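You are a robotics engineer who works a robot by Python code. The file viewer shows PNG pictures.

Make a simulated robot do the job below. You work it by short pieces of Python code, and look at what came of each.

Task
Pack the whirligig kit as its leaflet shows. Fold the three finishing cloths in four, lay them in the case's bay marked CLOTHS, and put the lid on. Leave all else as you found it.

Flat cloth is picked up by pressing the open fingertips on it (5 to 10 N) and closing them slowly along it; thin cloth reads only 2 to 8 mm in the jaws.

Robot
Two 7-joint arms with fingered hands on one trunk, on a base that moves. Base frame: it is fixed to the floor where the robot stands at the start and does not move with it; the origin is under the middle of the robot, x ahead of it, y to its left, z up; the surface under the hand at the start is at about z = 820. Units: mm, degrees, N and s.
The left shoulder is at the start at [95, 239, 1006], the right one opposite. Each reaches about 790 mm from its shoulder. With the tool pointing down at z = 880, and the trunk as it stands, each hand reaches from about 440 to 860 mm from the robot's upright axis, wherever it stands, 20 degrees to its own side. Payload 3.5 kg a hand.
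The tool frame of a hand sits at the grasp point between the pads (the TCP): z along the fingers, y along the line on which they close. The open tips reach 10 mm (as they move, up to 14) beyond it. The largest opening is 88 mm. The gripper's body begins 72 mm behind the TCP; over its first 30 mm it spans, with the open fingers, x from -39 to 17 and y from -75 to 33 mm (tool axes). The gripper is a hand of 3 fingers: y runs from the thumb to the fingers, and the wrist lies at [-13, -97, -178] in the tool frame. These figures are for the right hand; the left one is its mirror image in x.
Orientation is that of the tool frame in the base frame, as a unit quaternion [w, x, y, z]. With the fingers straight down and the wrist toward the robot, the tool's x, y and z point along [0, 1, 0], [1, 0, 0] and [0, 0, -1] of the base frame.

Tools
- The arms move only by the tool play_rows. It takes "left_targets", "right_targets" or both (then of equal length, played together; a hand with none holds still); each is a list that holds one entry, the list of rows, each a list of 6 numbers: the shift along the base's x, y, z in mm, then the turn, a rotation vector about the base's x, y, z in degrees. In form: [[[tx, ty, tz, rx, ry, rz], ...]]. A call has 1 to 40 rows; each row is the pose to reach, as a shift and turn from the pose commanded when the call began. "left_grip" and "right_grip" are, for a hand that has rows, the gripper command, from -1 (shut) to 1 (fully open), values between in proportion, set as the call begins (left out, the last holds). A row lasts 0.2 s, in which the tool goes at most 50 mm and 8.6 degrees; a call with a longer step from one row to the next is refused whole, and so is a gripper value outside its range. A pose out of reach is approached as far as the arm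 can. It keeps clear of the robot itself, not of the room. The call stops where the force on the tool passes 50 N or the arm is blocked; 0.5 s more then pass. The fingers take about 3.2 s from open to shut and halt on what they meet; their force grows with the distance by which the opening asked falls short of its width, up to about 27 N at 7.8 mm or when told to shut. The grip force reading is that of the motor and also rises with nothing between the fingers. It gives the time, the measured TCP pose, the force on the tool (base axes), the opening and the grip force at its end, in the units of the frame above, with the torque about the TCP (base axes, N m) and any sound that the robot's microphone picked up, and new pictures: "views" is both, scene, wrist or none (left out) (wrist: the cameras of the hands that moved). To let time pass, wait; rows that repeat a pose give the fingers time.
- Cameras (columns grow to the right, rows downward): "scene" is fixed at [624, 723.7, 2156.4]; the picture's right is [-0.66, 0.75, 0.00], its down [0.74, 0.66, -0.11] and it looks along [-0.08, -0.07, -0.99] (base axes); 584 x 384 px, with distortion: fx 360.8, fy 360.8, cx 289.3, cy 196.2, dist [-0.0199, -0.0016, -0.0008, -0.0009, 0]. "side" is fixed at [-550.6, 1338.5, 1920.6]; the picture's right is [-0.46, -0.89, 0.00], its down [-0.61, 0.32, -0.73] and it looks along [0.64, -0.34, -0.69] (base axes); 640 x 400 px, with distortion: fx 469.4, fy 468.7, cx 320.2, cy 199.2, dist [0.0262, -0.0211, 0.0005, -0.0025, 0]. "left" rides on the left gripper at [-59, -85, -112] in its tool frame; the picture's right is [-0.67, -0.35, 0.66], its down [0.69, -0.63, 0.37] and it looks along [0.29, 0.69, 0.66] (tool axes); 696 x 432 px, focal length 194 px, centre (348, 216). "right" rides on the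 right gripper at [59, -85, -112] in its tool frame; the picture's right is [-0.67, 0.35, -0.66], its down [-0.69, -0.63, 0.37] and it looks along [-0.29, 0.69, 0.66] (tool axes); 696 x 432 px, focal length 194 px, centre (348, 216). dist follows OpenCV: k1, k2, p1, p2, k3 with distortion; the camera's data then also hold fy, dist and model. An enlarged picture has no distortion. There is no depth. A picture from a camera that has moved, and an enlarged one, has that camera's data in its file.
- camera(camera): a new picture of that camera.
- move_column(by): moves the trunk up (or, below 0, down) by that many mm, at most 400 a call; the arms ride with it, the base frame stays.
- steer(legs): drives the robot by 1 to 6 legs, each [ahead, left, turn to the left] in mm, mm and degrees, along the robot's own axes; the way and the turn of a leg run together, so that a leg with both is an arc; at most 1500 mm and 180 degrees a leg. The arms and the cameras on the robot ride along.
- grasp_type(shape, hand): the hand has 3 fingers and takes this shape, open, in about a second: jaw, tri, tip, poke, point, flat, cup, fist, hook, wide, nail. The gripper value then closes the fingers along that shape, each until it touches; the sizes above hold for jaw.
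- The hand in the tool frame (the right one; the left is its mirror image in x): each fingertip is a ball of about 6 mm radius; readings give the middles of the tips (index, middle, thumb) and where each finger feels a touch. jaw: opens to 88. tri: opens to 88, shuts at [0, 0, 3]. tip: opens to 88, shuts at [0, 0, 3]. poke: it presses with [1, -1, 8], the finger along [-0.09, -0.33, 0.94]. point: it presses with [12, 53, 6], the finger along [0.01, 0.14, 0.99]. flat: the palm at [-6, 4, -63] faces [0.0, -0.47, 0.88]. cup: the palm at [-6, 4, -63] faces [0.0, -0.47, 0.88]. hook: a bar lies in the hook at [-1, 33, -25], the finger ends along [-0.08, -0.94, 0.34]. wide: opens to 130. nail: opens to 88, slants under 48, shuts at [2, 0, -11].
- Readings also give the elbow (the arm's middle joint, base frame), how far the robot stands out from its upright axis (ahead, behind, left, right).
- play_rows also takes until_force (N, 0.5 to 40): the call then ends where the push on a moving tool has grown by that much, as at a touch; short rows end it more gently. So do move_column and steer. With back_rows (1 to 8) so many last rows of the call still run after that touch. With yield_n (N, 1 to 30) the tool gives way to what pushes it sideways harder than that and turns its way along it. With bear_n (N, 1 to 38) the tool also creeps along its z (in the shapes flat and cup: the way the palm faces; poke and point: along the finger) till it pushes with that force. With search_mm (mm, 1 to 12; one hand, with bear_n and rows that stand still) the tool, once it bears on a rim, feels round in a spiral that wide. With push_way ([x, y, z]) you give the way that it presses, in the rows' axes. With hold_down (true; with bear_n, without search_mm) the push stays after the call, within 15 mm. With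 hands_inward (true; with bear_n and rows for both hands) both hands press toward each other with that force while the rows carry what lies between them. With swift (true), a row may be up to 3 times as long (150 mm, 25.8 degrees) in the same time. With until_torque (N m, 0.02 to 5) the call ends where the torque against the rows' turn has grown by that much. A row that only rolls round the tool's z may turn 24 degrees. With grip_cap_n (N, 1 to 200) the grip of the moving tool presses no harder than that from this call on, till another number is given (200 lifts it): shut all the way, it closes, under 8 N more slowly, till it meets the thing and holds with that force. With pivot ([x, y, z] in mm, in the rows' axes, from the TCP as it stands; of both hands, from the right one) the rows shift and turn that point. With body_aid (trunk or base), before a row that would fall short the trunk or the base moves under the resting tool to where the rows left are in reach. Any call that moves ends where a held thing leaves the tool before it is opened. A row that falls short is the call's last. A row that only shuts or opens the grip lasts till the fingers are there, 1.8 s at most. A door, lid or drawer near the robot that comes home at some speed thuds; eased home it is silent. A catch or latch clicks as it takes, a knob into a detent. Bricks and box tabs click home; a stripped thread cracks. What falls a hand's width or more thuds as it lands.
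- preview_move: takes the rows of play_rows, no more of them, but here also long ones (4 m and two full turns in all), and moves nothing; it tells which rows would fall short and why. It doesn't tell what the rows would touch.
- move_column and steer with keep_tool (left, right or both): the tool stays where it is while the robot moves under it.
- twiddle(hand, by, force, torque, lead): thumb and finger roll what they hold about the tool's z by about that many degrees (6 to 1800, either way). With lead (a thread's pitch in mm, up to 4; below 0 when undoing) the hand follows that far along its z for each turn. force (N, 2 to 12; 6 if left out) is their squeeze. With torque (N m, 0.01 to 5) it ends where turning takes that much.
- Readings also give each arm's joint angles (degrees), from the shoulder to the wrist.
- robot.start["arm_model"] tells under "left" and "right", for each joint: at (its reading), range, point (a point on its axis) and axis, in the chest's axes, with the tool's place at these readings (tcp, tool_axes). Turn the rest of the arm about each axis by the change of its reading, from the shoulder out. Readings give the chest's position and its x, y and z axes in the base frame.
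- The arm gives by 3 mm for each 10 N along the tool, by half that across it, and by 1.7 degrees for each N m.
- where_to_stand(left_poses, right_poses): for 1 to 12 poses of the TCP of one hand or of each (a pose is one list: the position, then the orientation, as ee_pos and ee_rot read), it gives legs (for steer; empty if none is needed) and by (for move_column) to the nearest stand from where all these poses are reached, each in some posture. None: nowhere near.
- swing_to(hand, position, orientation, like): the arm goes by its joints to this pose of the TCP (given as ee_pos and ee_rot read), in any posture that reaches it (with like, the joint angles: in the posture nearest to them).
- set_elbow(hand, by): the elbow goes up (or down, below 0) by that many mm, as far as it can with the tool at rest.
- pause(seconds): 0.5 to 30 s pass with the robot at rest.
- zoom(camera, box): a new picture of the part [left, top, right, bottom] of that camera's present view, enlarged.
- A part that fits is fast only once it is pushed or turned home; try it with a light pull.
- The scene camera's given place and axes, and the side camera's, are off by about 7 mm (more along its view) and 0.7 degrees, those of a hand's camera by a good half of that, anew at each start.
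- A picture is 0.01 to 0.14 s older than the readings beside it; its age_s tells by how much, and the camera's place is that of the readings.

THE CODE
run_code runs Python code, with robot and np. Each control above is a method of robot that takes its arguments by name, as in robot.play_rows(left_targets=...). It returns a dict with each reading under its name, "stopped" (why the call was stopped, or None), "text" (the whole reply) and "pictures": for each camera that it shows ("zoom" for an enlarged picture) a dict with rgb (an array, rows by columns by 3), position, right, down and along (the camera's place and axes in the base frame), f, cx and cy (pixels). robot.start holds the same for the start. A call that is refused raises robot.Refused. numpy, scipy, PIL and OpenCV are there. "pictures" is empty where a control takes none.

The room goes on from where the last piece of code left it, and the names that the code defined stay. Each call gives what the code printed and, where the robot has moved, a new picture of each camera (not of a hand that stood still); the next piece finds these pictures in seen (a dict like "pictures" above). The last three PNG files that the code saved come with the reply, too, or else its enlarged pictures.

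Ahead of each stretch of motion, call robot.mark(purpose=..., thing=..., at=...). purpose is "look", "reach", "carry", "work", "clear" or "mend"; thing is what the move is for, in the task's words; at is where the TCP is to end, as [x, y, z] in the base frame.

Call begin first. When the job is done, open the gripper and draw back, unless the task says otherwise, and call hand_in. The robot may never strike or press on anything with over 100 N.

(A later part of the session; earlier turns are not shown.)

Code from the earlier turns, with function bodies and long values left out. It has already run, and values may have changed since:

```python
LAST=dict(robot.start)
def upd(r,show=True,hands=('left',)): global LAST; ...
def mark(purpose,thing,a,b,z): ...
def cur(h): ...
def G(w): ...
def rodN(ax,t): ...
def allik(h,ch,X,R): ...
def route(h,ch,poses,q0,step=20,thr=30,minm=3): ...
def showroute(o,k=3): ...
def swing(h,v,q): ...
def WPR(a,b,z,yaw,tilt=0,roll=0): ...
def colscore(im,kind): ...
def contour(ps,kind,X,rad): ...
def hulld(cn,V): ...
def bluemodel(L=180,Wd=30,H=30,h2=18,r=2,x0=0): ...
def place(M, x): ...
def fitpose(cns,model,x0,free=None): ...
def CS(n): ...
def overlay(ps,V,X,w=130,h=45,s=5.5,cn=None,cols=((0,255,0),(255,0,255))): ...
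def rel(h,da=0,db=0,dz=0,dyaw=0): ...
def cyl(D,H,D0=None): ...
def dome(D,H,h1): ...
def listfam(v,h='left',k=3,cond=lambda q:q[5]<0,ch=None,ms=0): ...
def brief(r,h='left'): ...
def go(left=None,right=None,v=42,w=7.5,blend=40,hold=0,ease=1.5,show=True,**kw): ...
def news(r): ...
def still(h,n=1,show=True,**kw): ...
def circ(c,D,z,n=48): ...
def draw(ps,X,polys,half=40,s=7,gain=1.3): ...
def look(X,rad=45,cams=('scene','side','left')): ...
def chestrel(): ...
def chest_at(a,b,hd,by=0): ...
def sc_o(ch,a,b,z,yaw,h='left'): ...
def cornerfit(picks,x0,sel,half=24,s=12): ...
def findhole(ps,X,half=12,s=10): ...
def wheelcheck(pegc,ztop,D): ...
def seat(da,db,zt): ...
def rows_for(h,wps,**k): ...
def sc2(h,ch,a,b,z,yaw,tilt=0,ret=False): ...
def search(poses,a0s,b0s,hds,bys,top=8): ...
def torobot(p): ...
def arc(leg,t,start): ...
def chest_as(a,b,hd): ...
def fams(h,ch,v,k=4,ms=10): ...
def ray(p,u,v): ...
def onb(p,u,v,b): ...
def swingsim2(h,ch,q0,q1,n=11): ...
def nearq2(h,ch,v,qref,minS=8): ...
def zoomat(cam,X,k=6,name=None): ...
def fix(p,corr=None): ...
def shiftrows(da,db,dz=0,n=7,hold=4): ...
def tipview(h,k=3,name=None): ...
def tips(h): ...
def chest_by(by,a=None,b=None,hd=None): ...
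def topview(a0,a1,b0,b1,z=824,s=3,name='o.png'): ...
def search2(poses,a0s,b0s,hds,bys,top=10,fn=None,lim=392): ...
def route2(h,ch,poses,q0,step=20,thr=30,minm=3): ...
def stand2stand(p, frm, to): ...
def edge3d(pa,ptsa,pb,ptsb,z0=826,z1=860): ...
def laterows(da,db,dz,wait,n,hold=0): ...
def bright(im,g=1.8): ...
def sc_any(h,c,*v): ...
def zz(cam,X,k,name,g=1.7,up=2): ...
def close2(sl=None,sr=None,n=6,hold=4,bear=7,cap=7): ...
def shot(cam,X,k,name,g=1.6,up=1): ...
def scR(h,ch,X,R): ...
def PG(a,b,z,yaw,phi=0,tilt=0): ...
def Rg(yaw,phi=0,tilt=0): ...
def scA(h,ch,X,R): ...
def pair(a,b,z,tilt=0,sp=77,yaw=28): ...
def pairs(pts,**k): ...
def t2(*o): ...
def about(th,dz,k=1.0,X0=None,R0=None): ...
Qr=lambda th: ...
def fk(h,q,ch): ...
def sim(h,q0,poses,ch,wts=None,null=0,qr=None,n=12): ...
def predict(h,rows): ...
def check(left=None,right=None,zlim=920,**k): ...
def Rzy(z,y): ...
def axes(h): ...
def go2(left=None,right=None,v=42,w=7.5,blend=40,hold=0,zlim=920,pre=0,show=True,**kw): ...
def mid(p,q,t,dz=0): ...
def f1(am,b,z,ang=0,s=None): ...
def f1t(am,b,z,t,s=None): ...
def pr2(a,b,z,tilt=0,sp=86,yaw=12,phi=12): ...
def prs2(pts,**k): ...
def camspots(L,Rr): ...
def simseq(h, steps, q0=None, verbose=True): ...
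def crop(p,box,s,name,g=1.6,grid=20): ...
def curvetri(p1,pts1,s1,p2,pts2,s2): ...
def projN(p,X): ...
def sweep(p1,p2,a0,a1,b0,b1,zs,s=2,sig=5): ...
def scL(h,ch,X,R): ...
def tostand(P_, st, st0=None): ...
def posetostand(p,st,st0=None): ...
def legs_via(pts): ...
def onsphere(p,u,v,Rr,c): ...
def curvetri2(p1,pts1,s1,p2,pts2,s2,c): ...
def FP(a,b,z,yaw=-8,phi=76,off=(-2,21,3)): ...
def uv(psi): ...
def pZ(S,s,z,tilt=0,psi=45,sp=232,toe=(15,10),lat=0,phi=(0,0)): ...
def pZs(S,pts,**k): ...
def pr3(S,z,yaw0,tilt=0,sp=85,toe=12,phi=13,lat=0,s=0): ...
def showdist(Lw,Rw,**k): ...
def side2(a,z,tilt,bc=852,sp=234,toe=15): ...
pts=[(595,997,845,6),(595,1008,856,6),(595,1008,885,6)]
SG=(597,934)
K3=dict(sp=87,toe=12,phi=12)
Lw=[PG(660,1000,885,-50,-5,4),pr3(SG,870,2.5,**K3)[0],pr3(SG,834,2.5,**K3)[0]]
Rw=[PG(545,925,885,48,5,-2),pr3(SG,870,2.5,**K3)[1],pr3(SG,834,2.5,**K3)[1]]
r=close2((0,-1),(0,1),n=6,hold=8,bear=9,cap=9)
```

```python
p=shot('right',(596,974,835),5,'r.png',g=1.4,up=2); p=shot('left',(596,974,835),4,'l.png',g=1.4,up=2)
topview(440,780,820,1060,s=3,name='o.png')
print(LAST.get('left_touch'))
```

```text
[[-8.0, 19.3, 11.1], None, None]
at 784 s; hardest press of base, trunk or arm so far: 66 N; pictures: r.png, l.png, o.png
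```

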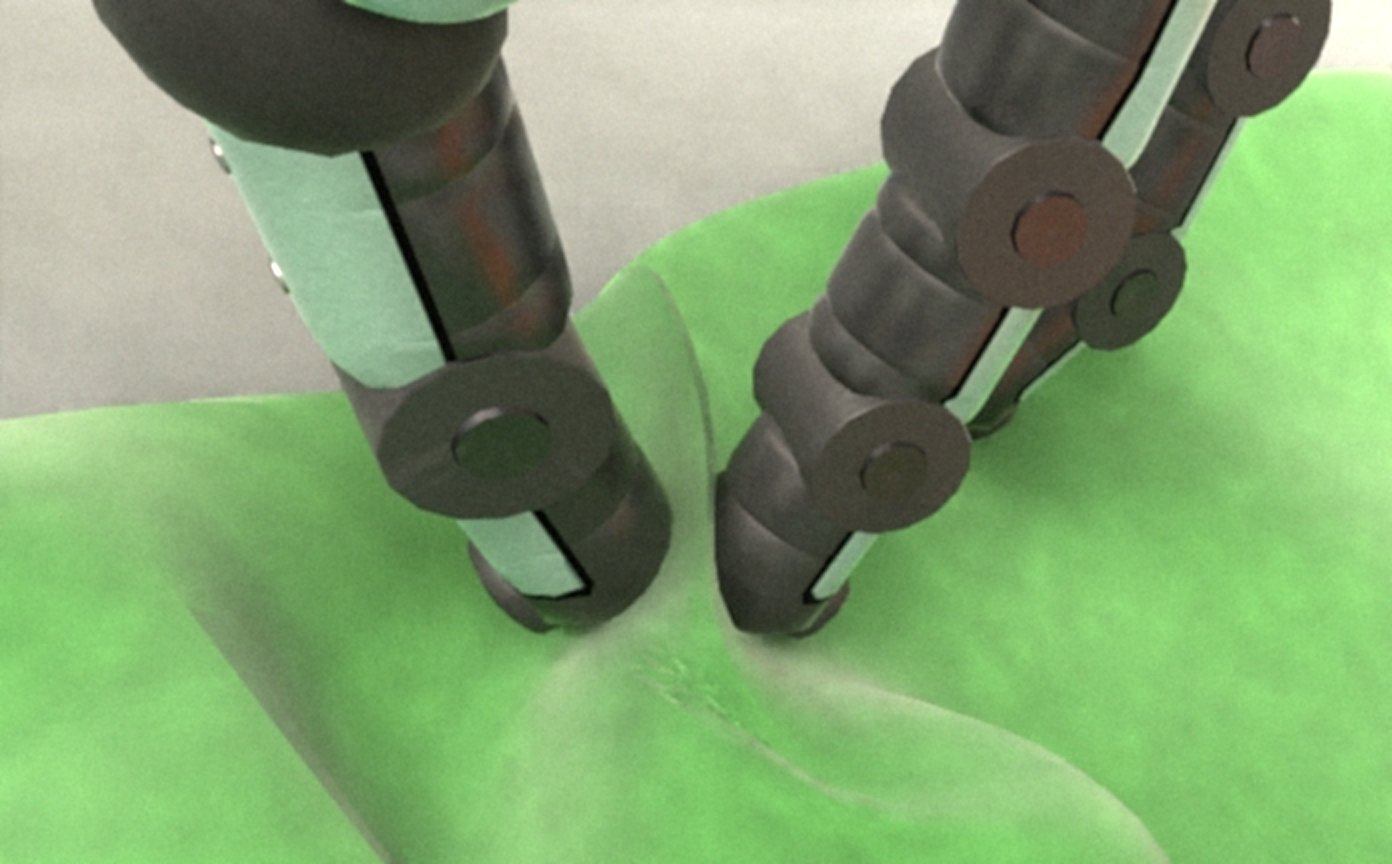

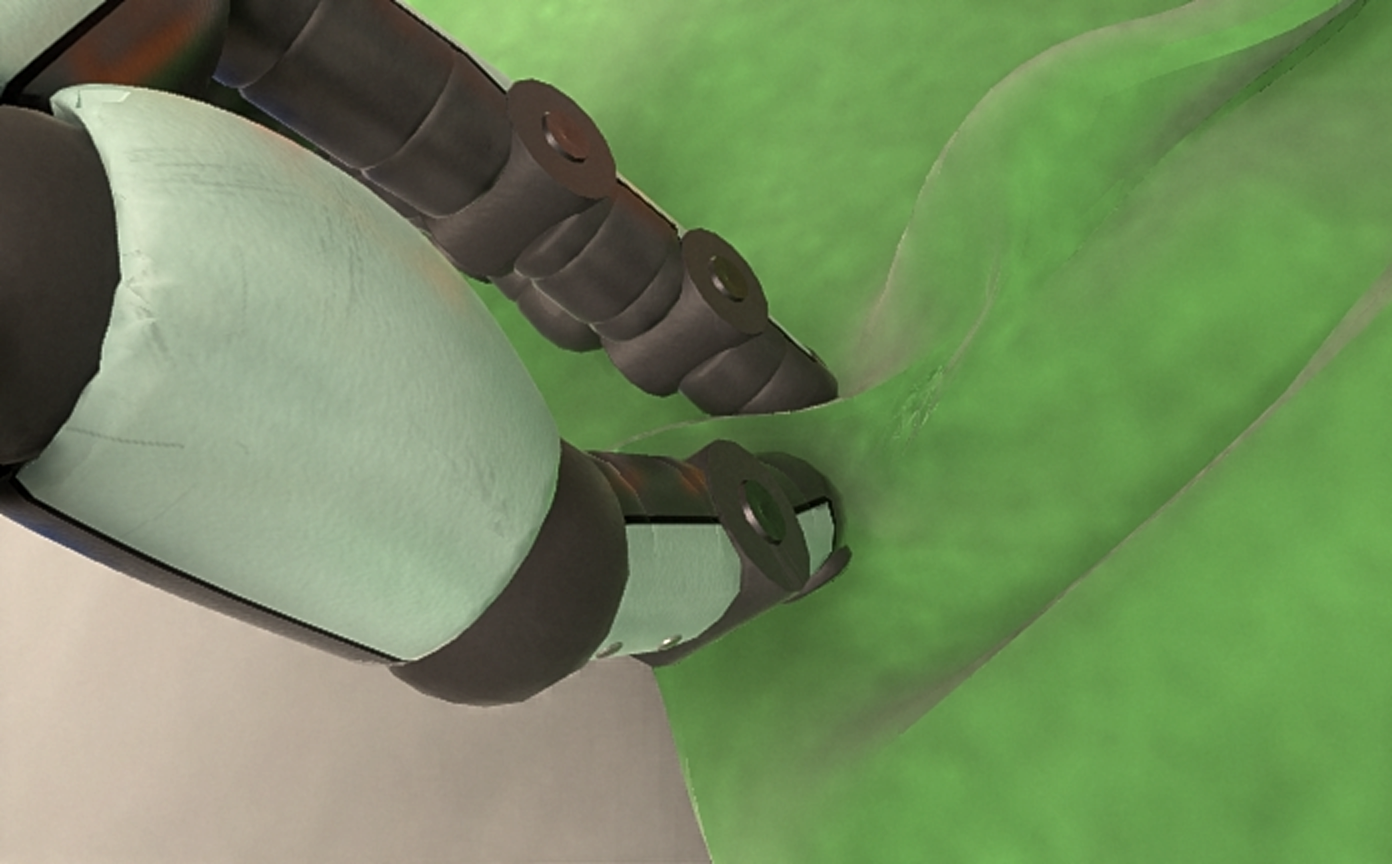

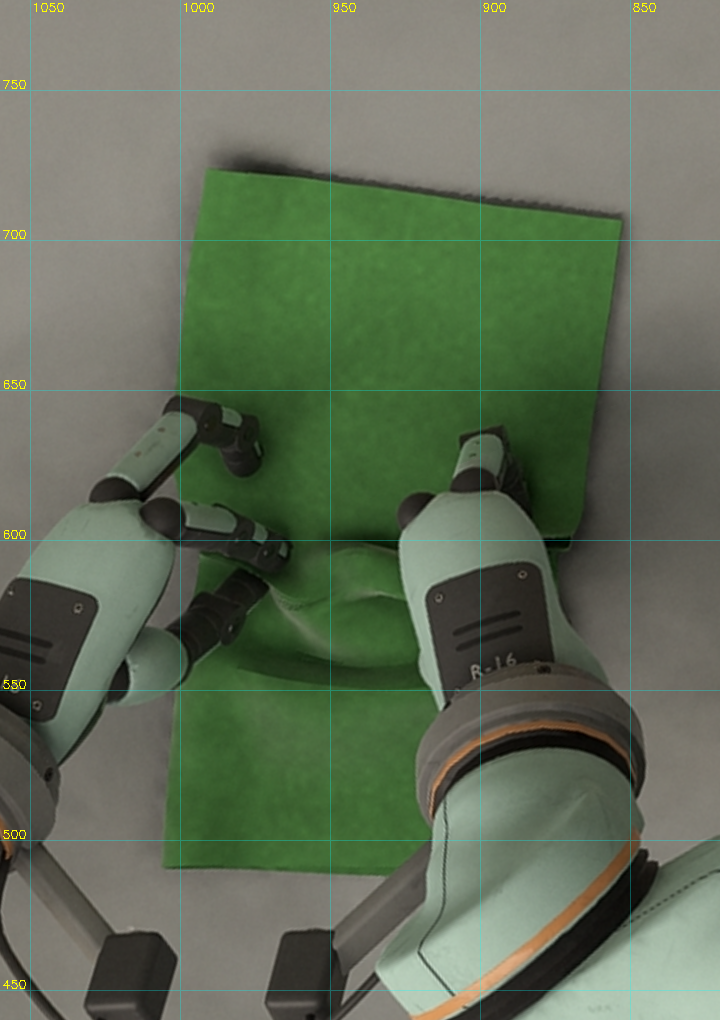

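```python
mark('mend','green finishing cloth',606,975,833)
Ln=PG(606,976,834.5,-17,-5,0)
print(camspots(Ln,cur('right')))
r=go2([Ln],None,v=3,w=2,left_grip=G(32))
print(tips('left'),LAST['left_fingertips'])
p=shot('right',(600,974,835),4,'r.png',g=1.4,up=2)
topview(440,780,820,1060,s=3,name='o.png')
```

```text
(array([510.4, 954. , 951.2]), array([506.4, 904. , 953.8]))
  left elbow zmin 1020.0 bmin 1274.0 end [ 369. 1274. 1032.] q [ 50.  60. -55. 119.  60. -72.  76.] min margin 23.0 j 4 |q6|min 70.0
  7 rows: every row is in reach
t 787.5 stopped: None base [129.3 814.2   1. ] chest z 1138.2
  left [604.4 975.5 831.9] yaw/tilt/roll (np.float64(-16.6), -0.5, -5.2) F [-2.3 -3.   2.8] w 32.5 gf 0.1 q [ 50  60 -55 119  60 -72  76] elbow [ 371. 1274. 1030.]
[[623.5 964.4 829.4]
 [626.2 977.6 828.1]
 [582.6 982.3 830.4]] [[-5.0, 21.5, 2.8], [8.5, 20.3, 2.9], [0.4, -22.8, 1.7]]
at 788 s; hardest press of base, trunk or arm so far: 66 N; pictures: scene, left, side, r.png, o.png
```

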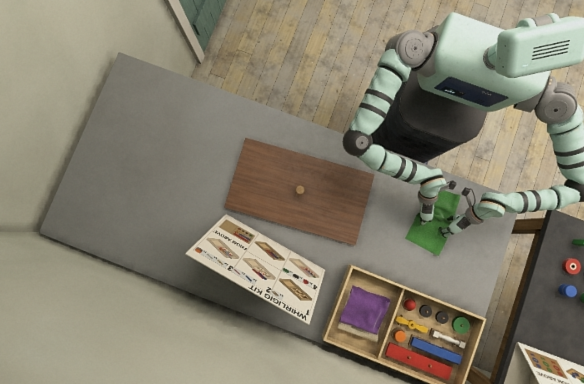

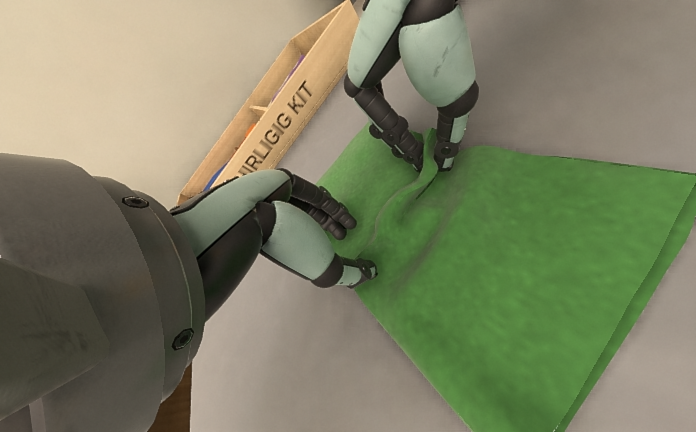

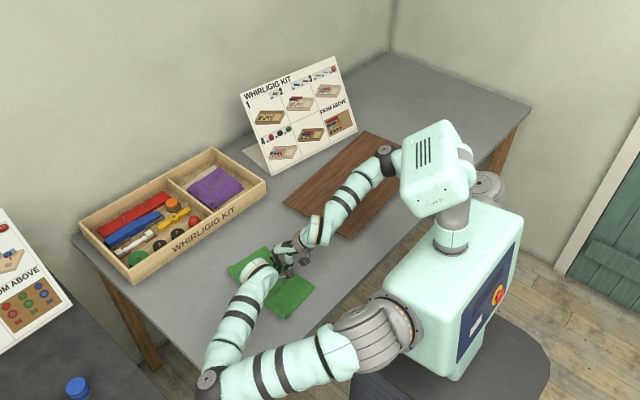

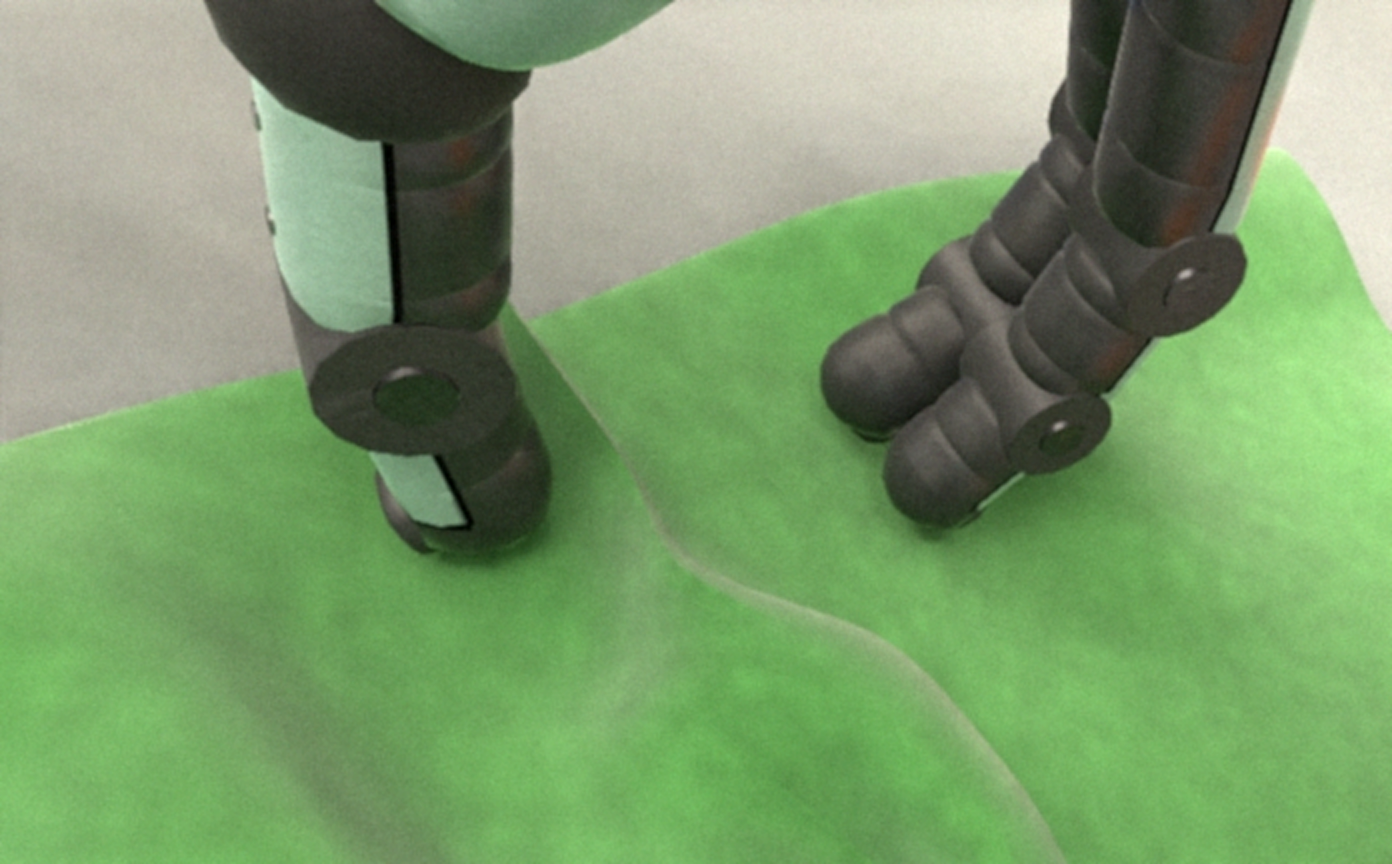

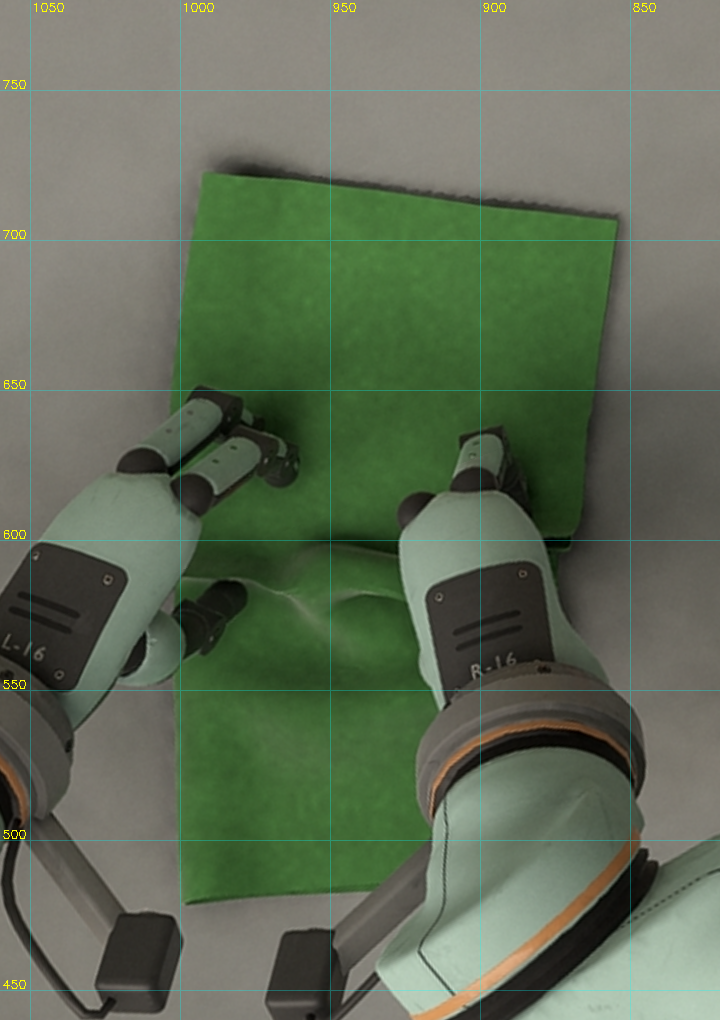

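```python
r=still('left',2,bear_n=6)
r=close2((-7,-1),None,n=7,hold=4,bear=6,cap=10)
p=shot('right',(600,974,835),4,'r.png',g=1.4,up=2)
topview(440,780,820,1060,s=3,name='o.png')
```

```text
t 788.3 stopped: None base [129.3 814.2   1. ] chest z 1138.3
  left [604.8 975.6 831.9] yaw/tilt/roll (np.float64(-16.6), -0.3, -5.3) F [-2.4 -3.6  6. ] w 33.0 gf 0.1 q [ 50  60 -55 119  60 -72  76] elbow [ 370. 1274. 1029.]
  >> {'hardest press of base, trunk or arm so far': '66 N'}
t 791.0 stopped: None base [129.3 814.2   1. ] chest z 1138.2
  left [597.6 975.1 831.5] yaw/tilt/roll (np.float64(-16.5), -0.6, -5.3) F [-1.4 -1.2  4.9] w 2.2 gf 10.2 q [ 49  60 -55 120  60 -73  77] elbow [ 368. 1276. 1029.]
  >> {'hardest press of base, trunk or arm so far': '66 N'}
left tips [[-5.0, 4.4, 3.9], [8.9, 13.1, 1.9], [0.5, -7.0, 2.4]]
at 794 s; hardest press of base, trunk or arm so far: 66 N; pictures: scene, left, side, r.png, o.png
```

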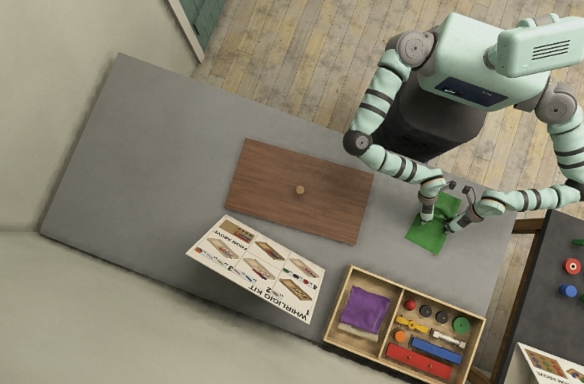

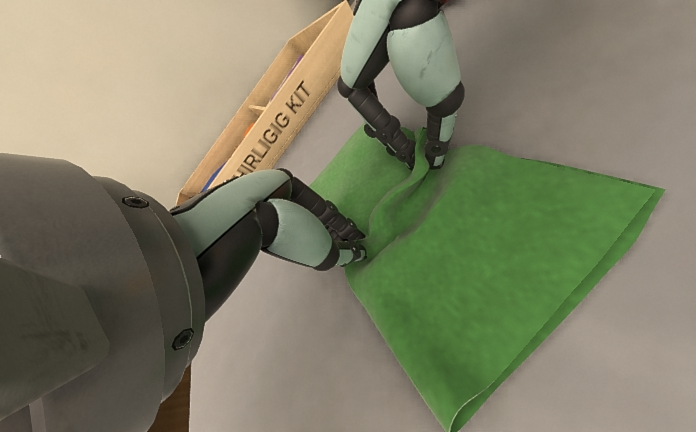

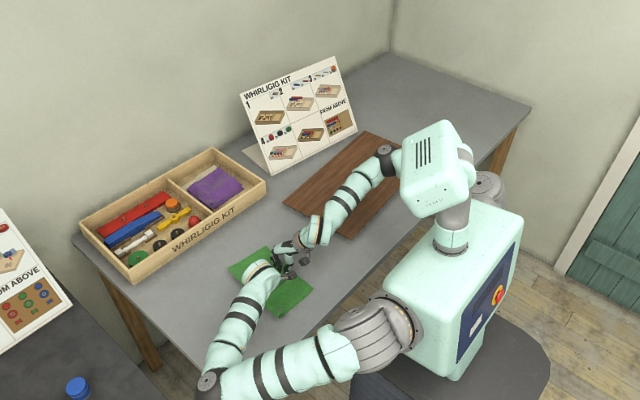

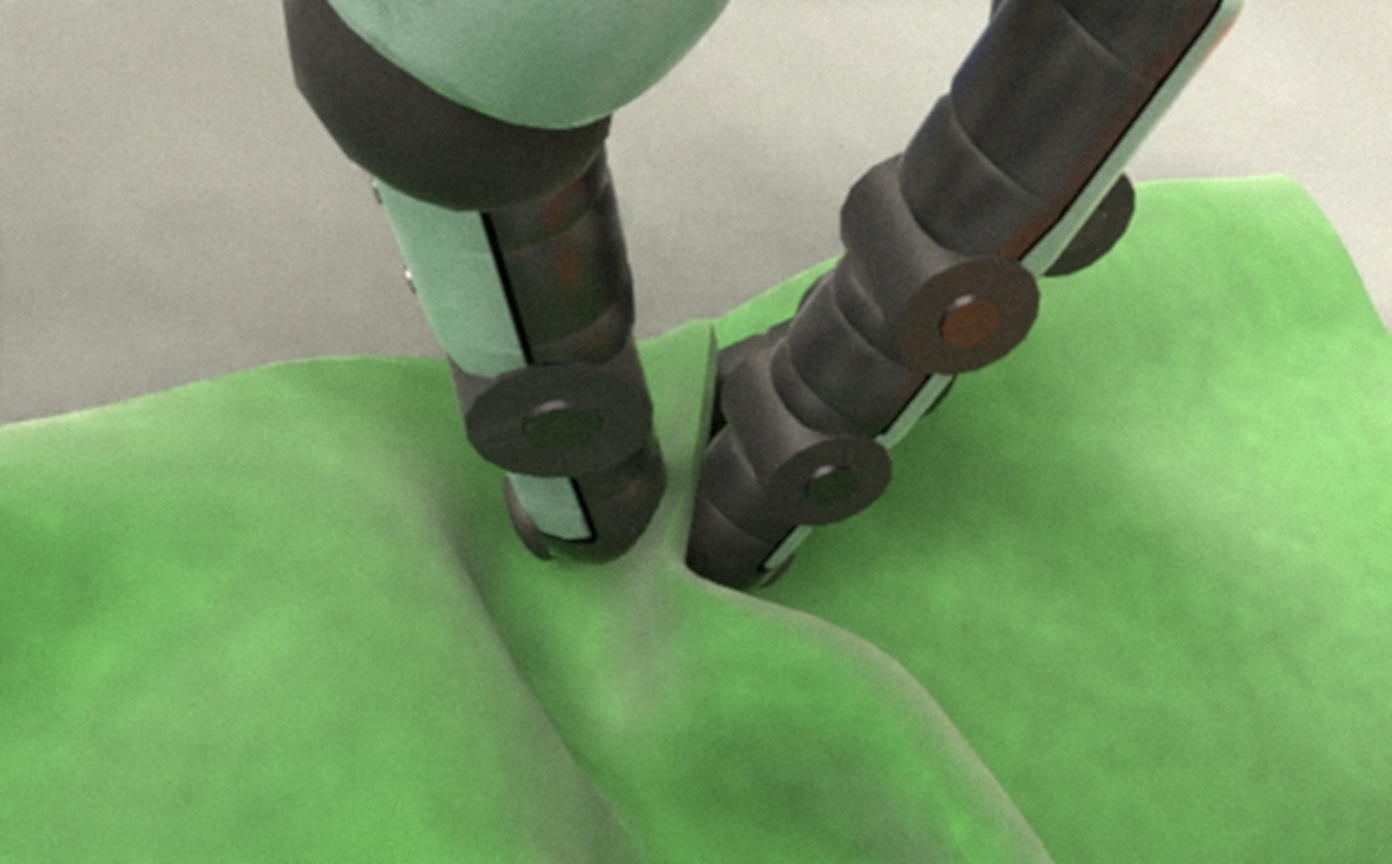

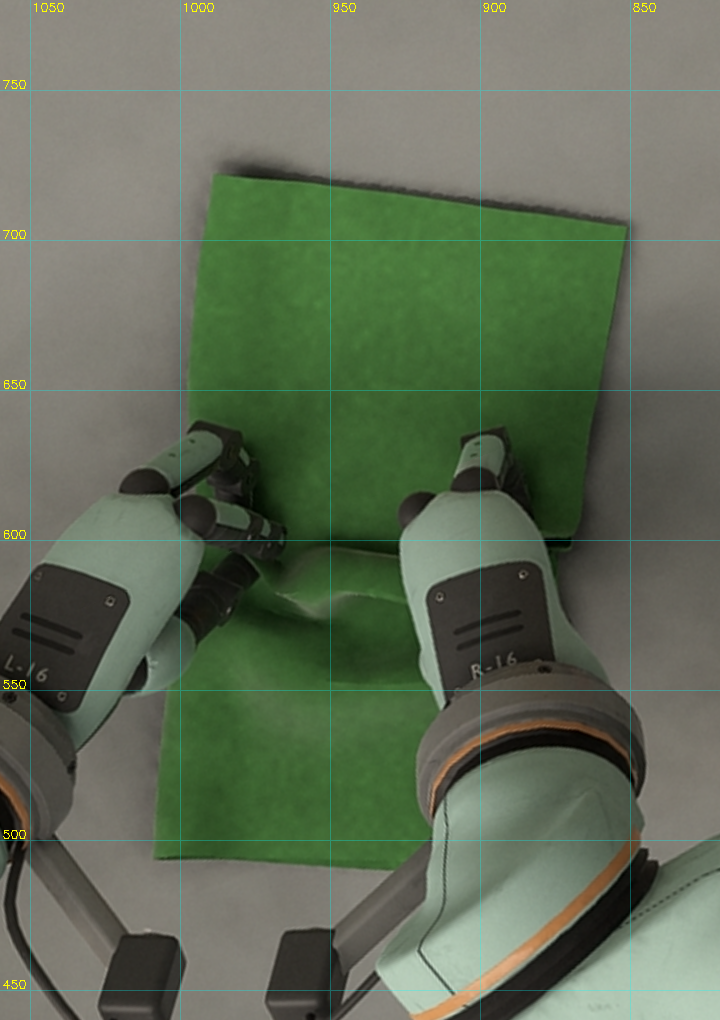

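```python
mark('mend','green finishing cloth',616,971,831)
u_,v_=uv(-17); d=u_*11
r=robot.play_rows(left_targets=shiftrows(d[0],d[1],0,5,1),left_grip=G(24),bear_n=4); upd(r,True,['left']); news(r)
print(tips('left'))
topview(440,780,820,1060,s=3,name='o.png')
p=shot('right',(605,974,835),4,'r.png',g=1.4,up=1)
```

```text
t 795.7 stopped: None base [129.3 814.2   1. ] chest z 1138.2
  left [608.3 972.4 829.9] yaw/tilt/roll (np.float64(-16.5), -0.6, -5.3) F [ 0.9 -1.2  1.1] w 22.1 gf 4.4 q [ 50  59 -55 118  60 -73  76] elbow [ 374. 1271. 1027.]
  >> {'hardest press of base, trunk or arm so far': '66 N'}
[[620.5 963.2 828.1]
 [622.9 977.6 827.9]
 [601.1 974.1 831. ]]
at 796 s; hardest press of base, trunk or arm so far: 66 N; pictures: scene, left, side, o.png, r.png
```

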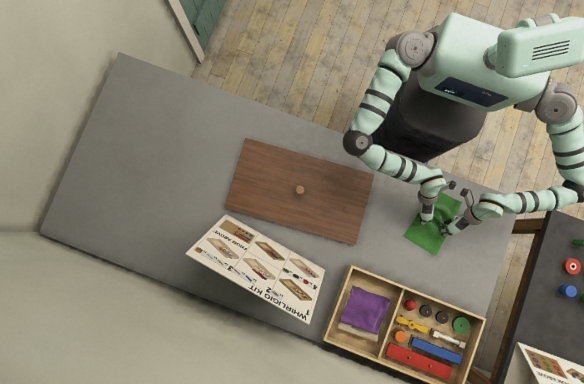

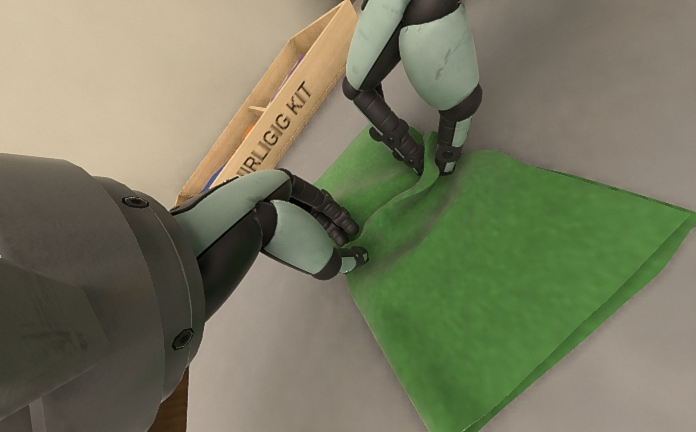

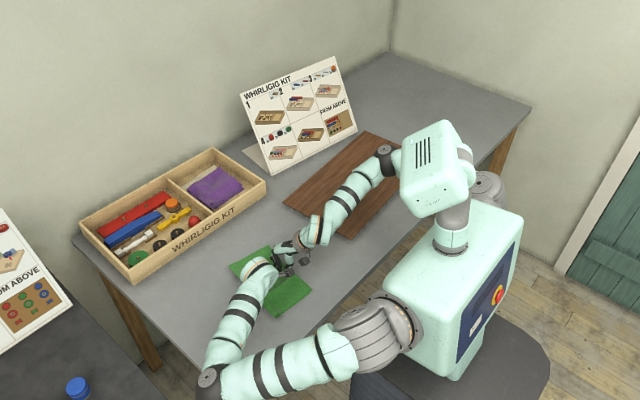

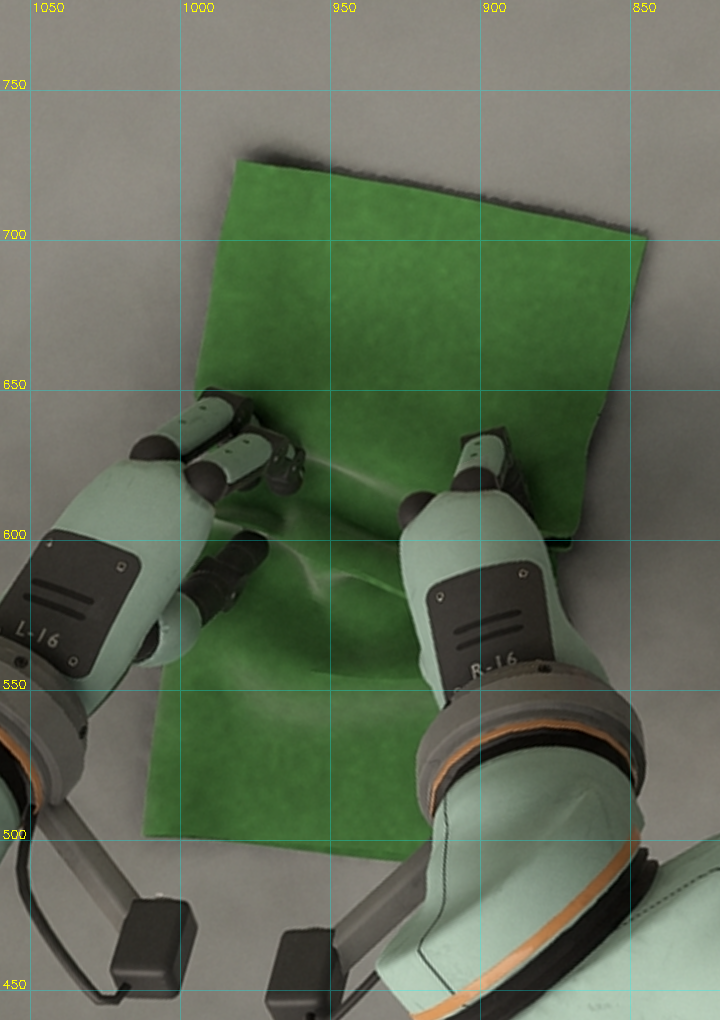

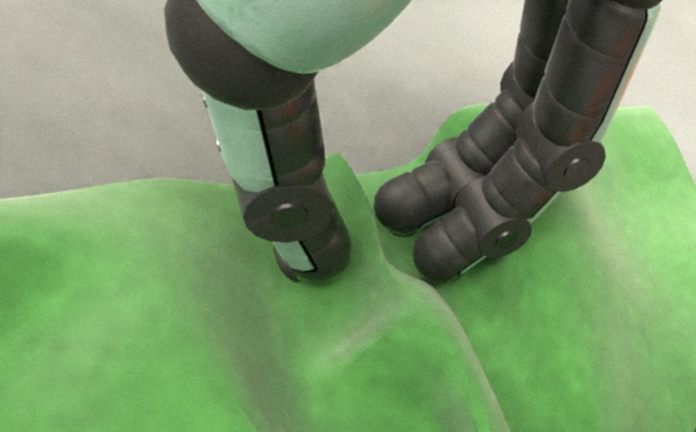

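```python
d=u_*4
r=close2((d[0],d[1]),None,n=4,hold=3,bear=4,cap=10)
print(tips('left'))
topview(440,780,820,1060,s=3,name='o.png')
p=shot('right',(605,974,835),4,'r.png',g=1.4,up=1)
```

```text
t 797.6 stopped: None base [129.3 814.2   1. ] chest z 1138.2
  left [611.7 971.2 829.7] yaw/tilt/roll (np.float64(-16.6), -0.6, -5.2) F [ 0.2 -1.6  4. ] w 12.3 gf 10.1 q [ 50  58 -55 117  60 -72  76] elbow [ 376. 1269. 1027.]
  >> {'hardest press of base, trunk or arm so far': '66 N'}
left tips [[-4.8, 9.9, 1.7], [8.5, 7.4, 0.3], [-1.7, -4.6, 1.2]]
[[619.8 963.6 828.3]
 [621.2 977.2 828.5]
 [606.8 970.8 828.7]]
at 798 s; hardest press of base, trunk or arm so far: 66 N; pictures: scene, left, side, o.png, r.png
```

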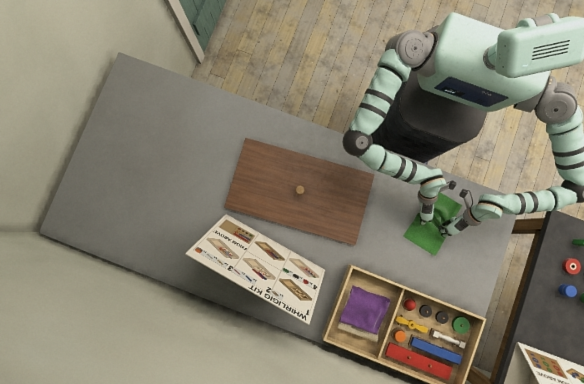

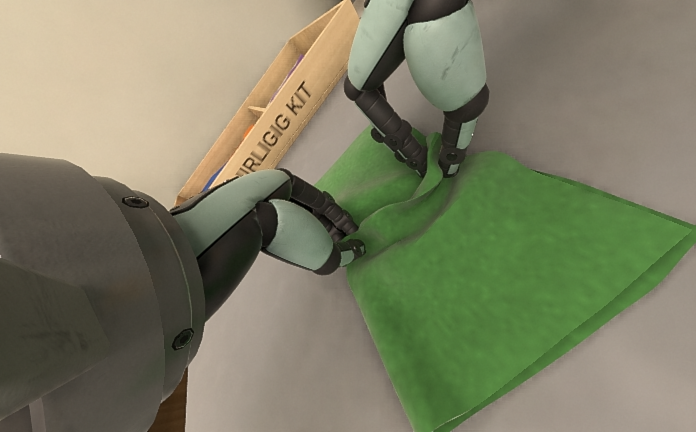

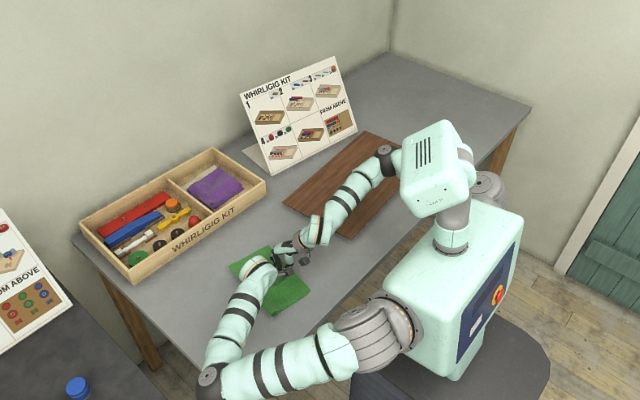

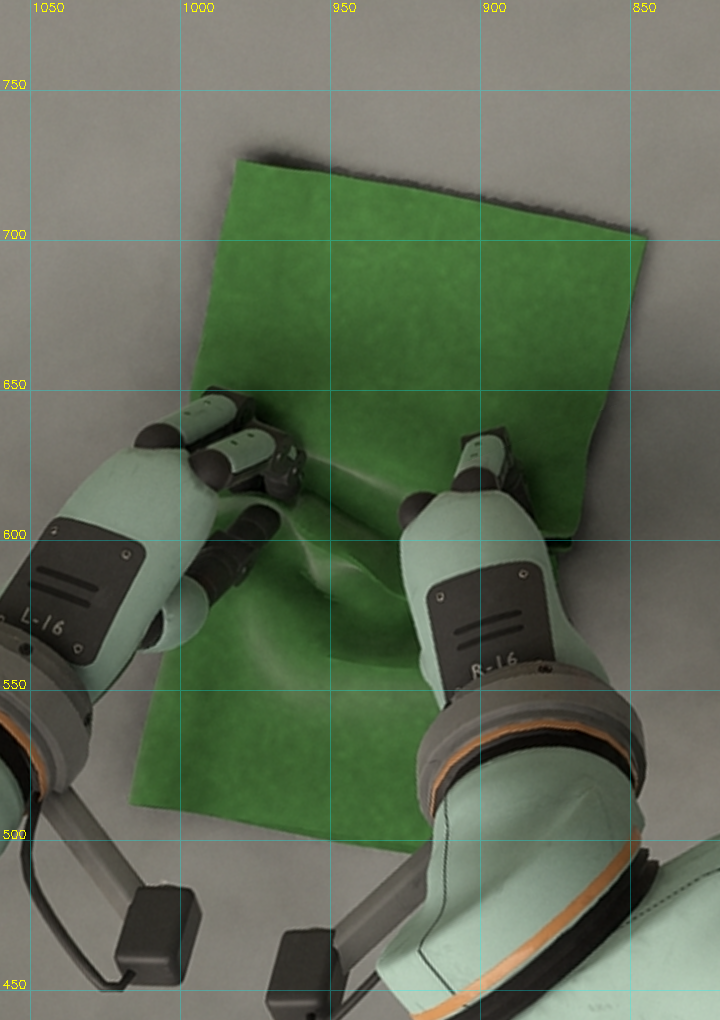

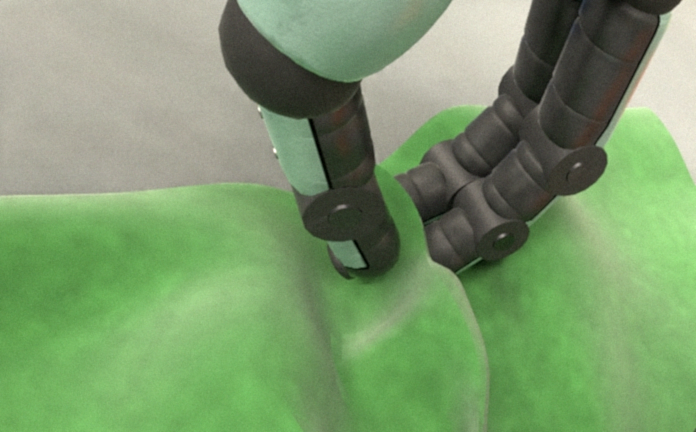

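```python
mark('work','green finishing cloth',605,932,1040)
Lw=[PG(611,971.5,842,-17,-5,0),PG(608,973,882,-17,-6,0)]
Rw=[PG(598,892,843,14,12,0),PG(600,891,882,13,12,0)]
showdist(Lw,Rw,v=10)
r=go2(Lw,Rw,v=10)
print(LAST['left_fingertips'],LAST['right_fingertips'])
p=shot('scene',(604,920,850),6,'s.png',g=1.4,up=2)
p=shot('right',(605,974,880),3,'r.png',g=1.4,up=1)
p=shot('side',(604,920,850),5,'sd.png',g=1.4,up=2)
```

```text
[(81, 46), (81, 46), (81, 46), (81, 47), (82, 47), (82, 48), (82, 48)]
  left elbow zmin 1028.0 bmin 1268.0 end [ 378. 1278. 1058.] q [ 55.  63. -52. 122.  69. -76.  78.] min margin 22.0 j 4 |q6|min 73.0
  right elbow zmin 1078.0 bmin 537.0 end [ 505.  537. 1110.] q [ 88.  31. -83. 106.  65. -79. 119.] min margin 38.0 j 4 |q6|min 75.0
  7 rows: every row is in reach
t 799.5 stopped: None base [129.3 814.2   1. ] chest z 1138.0
  left [609.3 973.3 879.1] yaw/tilt/roll (np.float64(-17.0), -0.3, -5.8) F [-2.2 -1.4 -2.3] w 7.0 gf 10.5 q [ 55  62 -52 122  69 -76  78] elbow [ 380. 1278. 1056.]
  right [600.4 891.1 877.9] yaw/tilt/roll (np.float64(12.9), -0.2, 11.9) F [-0.   1.  -0.9] w 3.6 gf 8.7 q [ 87  31 -83 106  64 -80 119] elbow [ 506.  539. 1106.]
[[-4.8, 9.9, 1.7], [9.1, 6.7, 2.2], [-1.4, -4.1, 0.6]] [[3.1, 1.1, 2.9], [-9.8, 9.1, 1.5], [-1.1, -12.0, 3.2]]
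at 800 s; hardest press of base, trunk or arm so far: 66 N; pictures: scene, right, left, side, s.png, r.png, sd.png
```

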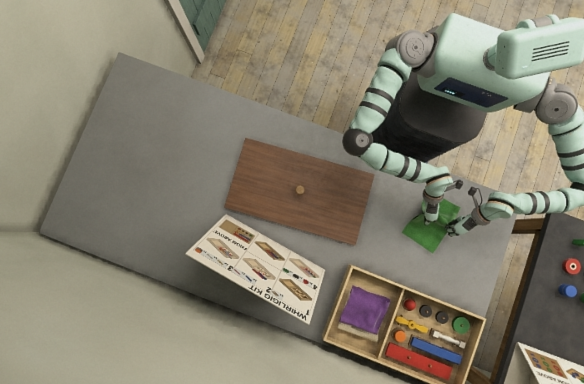

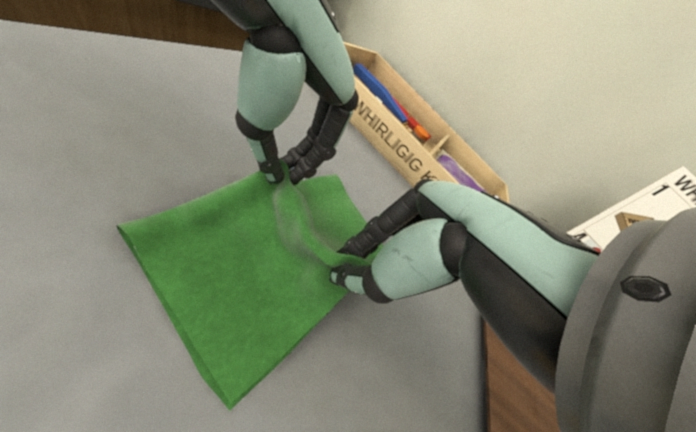

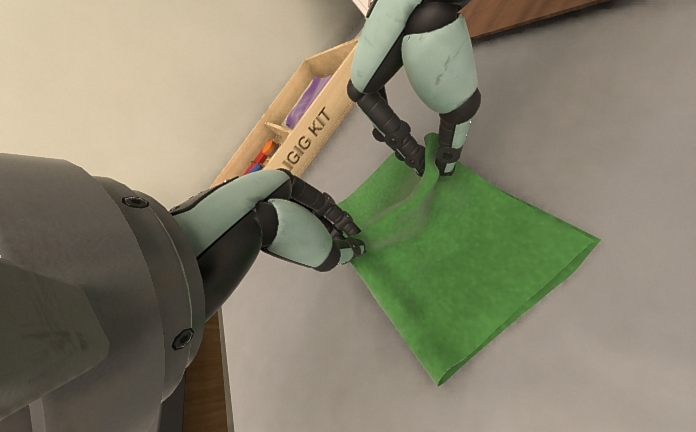

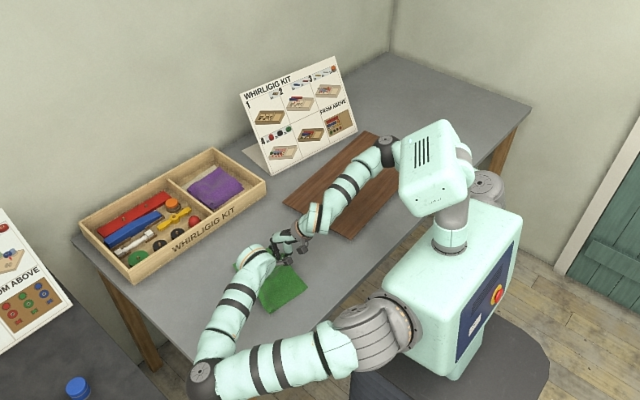

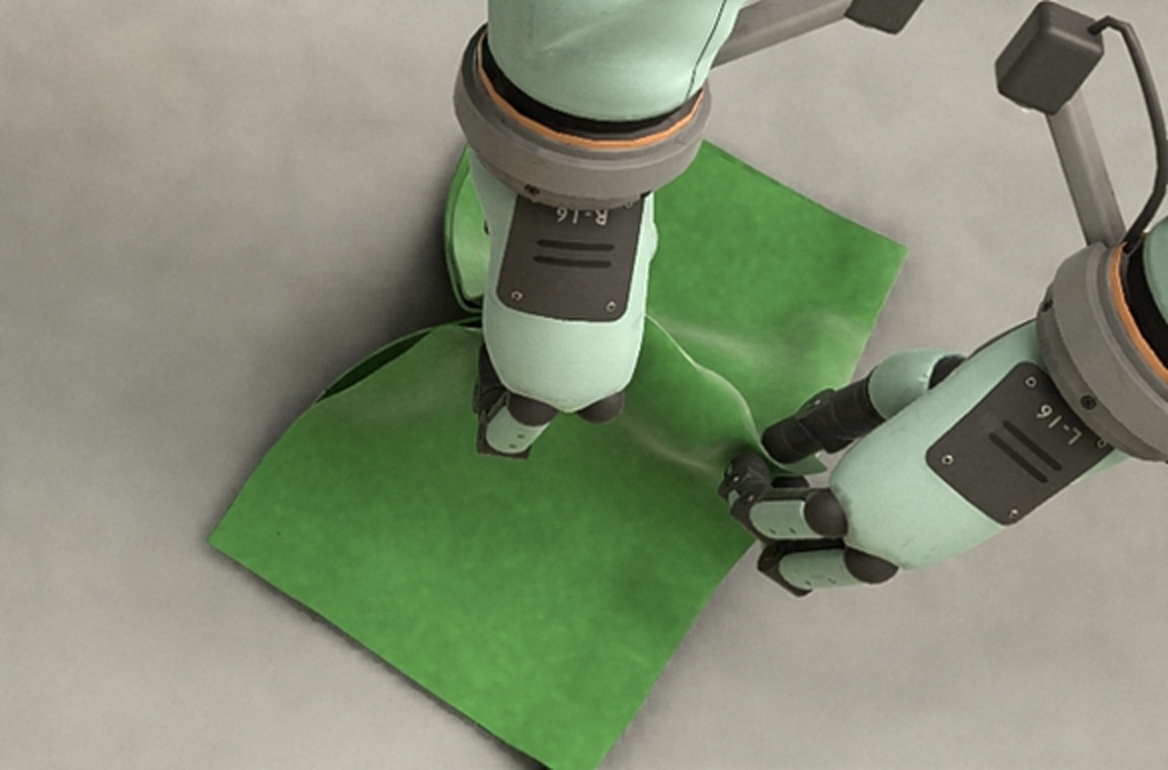

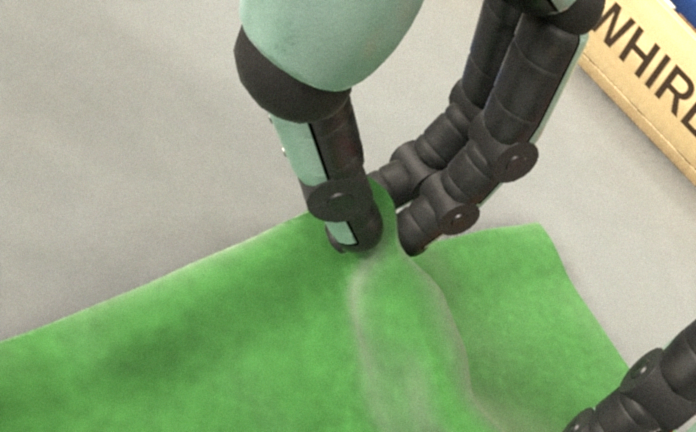

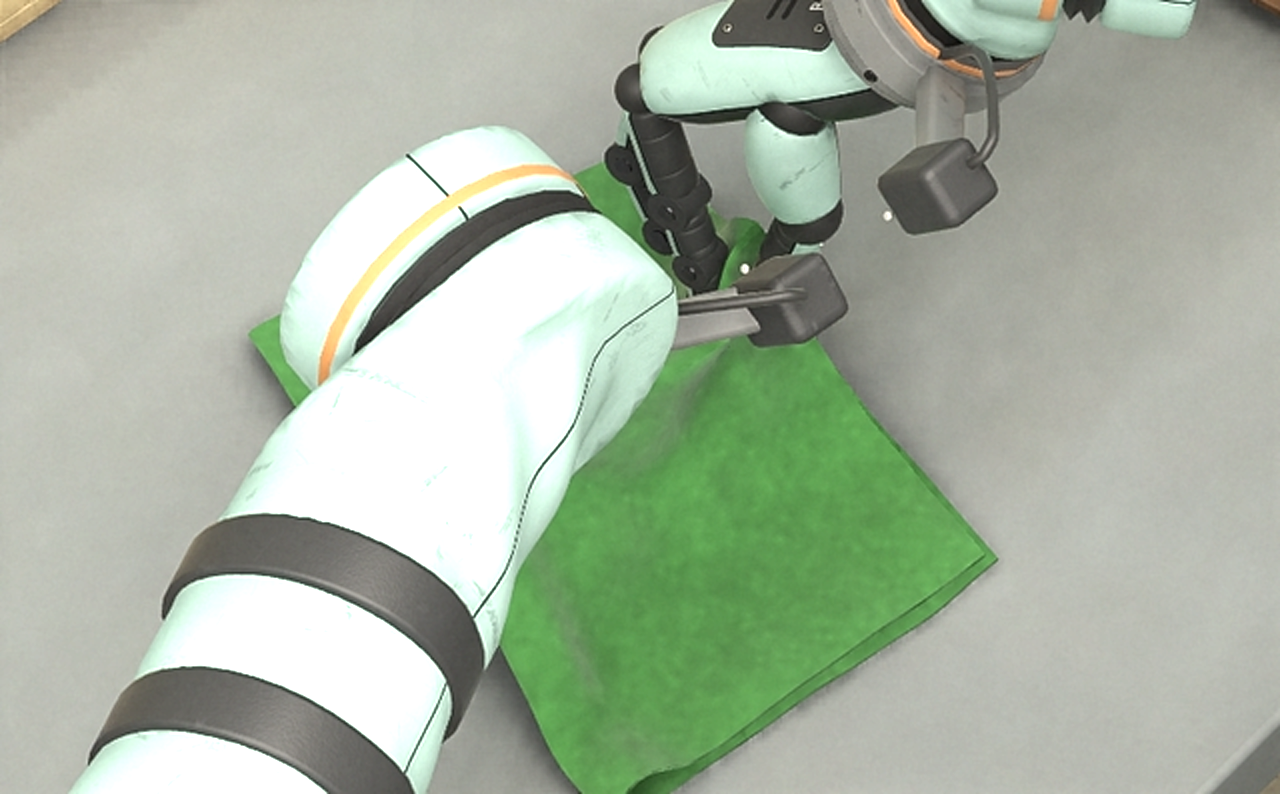

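```python
mark('carry','green finishing cloth',665,815,1040)
KG=dict(sp=85,yaw=12,phi=13)
Lw,Rw=prs2([(604,932,985),(635,875,1030),(665,825,1040)],**KG)
r=go2(Lw,Rw,v=20)
print(LAST['left_fingertips'],LAST['right_fingertips'])
p=shot('side',(665,825,960),5,'sd.png',g=1.4,up=2)
p=shot('scene',(665,825,980),6,'s.png',g=1.4,up=2)
```

```text
left elbow zmin 1058.0 bmin 1192.0 end [ 469. 1192. 1137.] q [ 84.  50. -52. 106.  92. -92.  92.] min margin 19.0 j 4 |q6|min 77.0
  right elbow zmin 1108.0 bmin 442.0 end [ 476.  442. 1194.] q [ 96.  54. -69. 107.  92. -79.  95.] min margin 34.0 j 4 |q6|min 79.0
  14 rows: every row is in reach
t 803.6 stopped: None base [129.3 814.2   1. ] chest z 1138.3
  left [ 664.   866.9 1039.3] yaw/tilt/roll (np.float64(-12.4), 0.3, -13.2) F [-0.  -0.9 -0.2] w 6.4 gf 9.9 q [ 84  50 -53 107  91 -91  92] elbow [ 467. 1195. 1138.]
  right [ 665.   782.  1040.3] yaw/tilt/roll (np.float64(11.9), 0.2, 13.3) F [-1.5 -1.2 -0.3] w 3.6 gf 8.8 q [ 97  55 -70 108  91 -78  95] elbow [ 474.  442. 1197.]
[[-4.8, 9.9, 1.7], [9.7, 6.6, 2.0], [-1.4, -4.1, 0.6]] [[3.1, 1.1, 2.9], [-9.8, 9.1, 1.5], [-1.1, -12.0, 3.2]]
at 804 s; hardest press of base, trunk or arm so far: 66 N; pictures: scene, right, left, side, sd.png, s.png
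```

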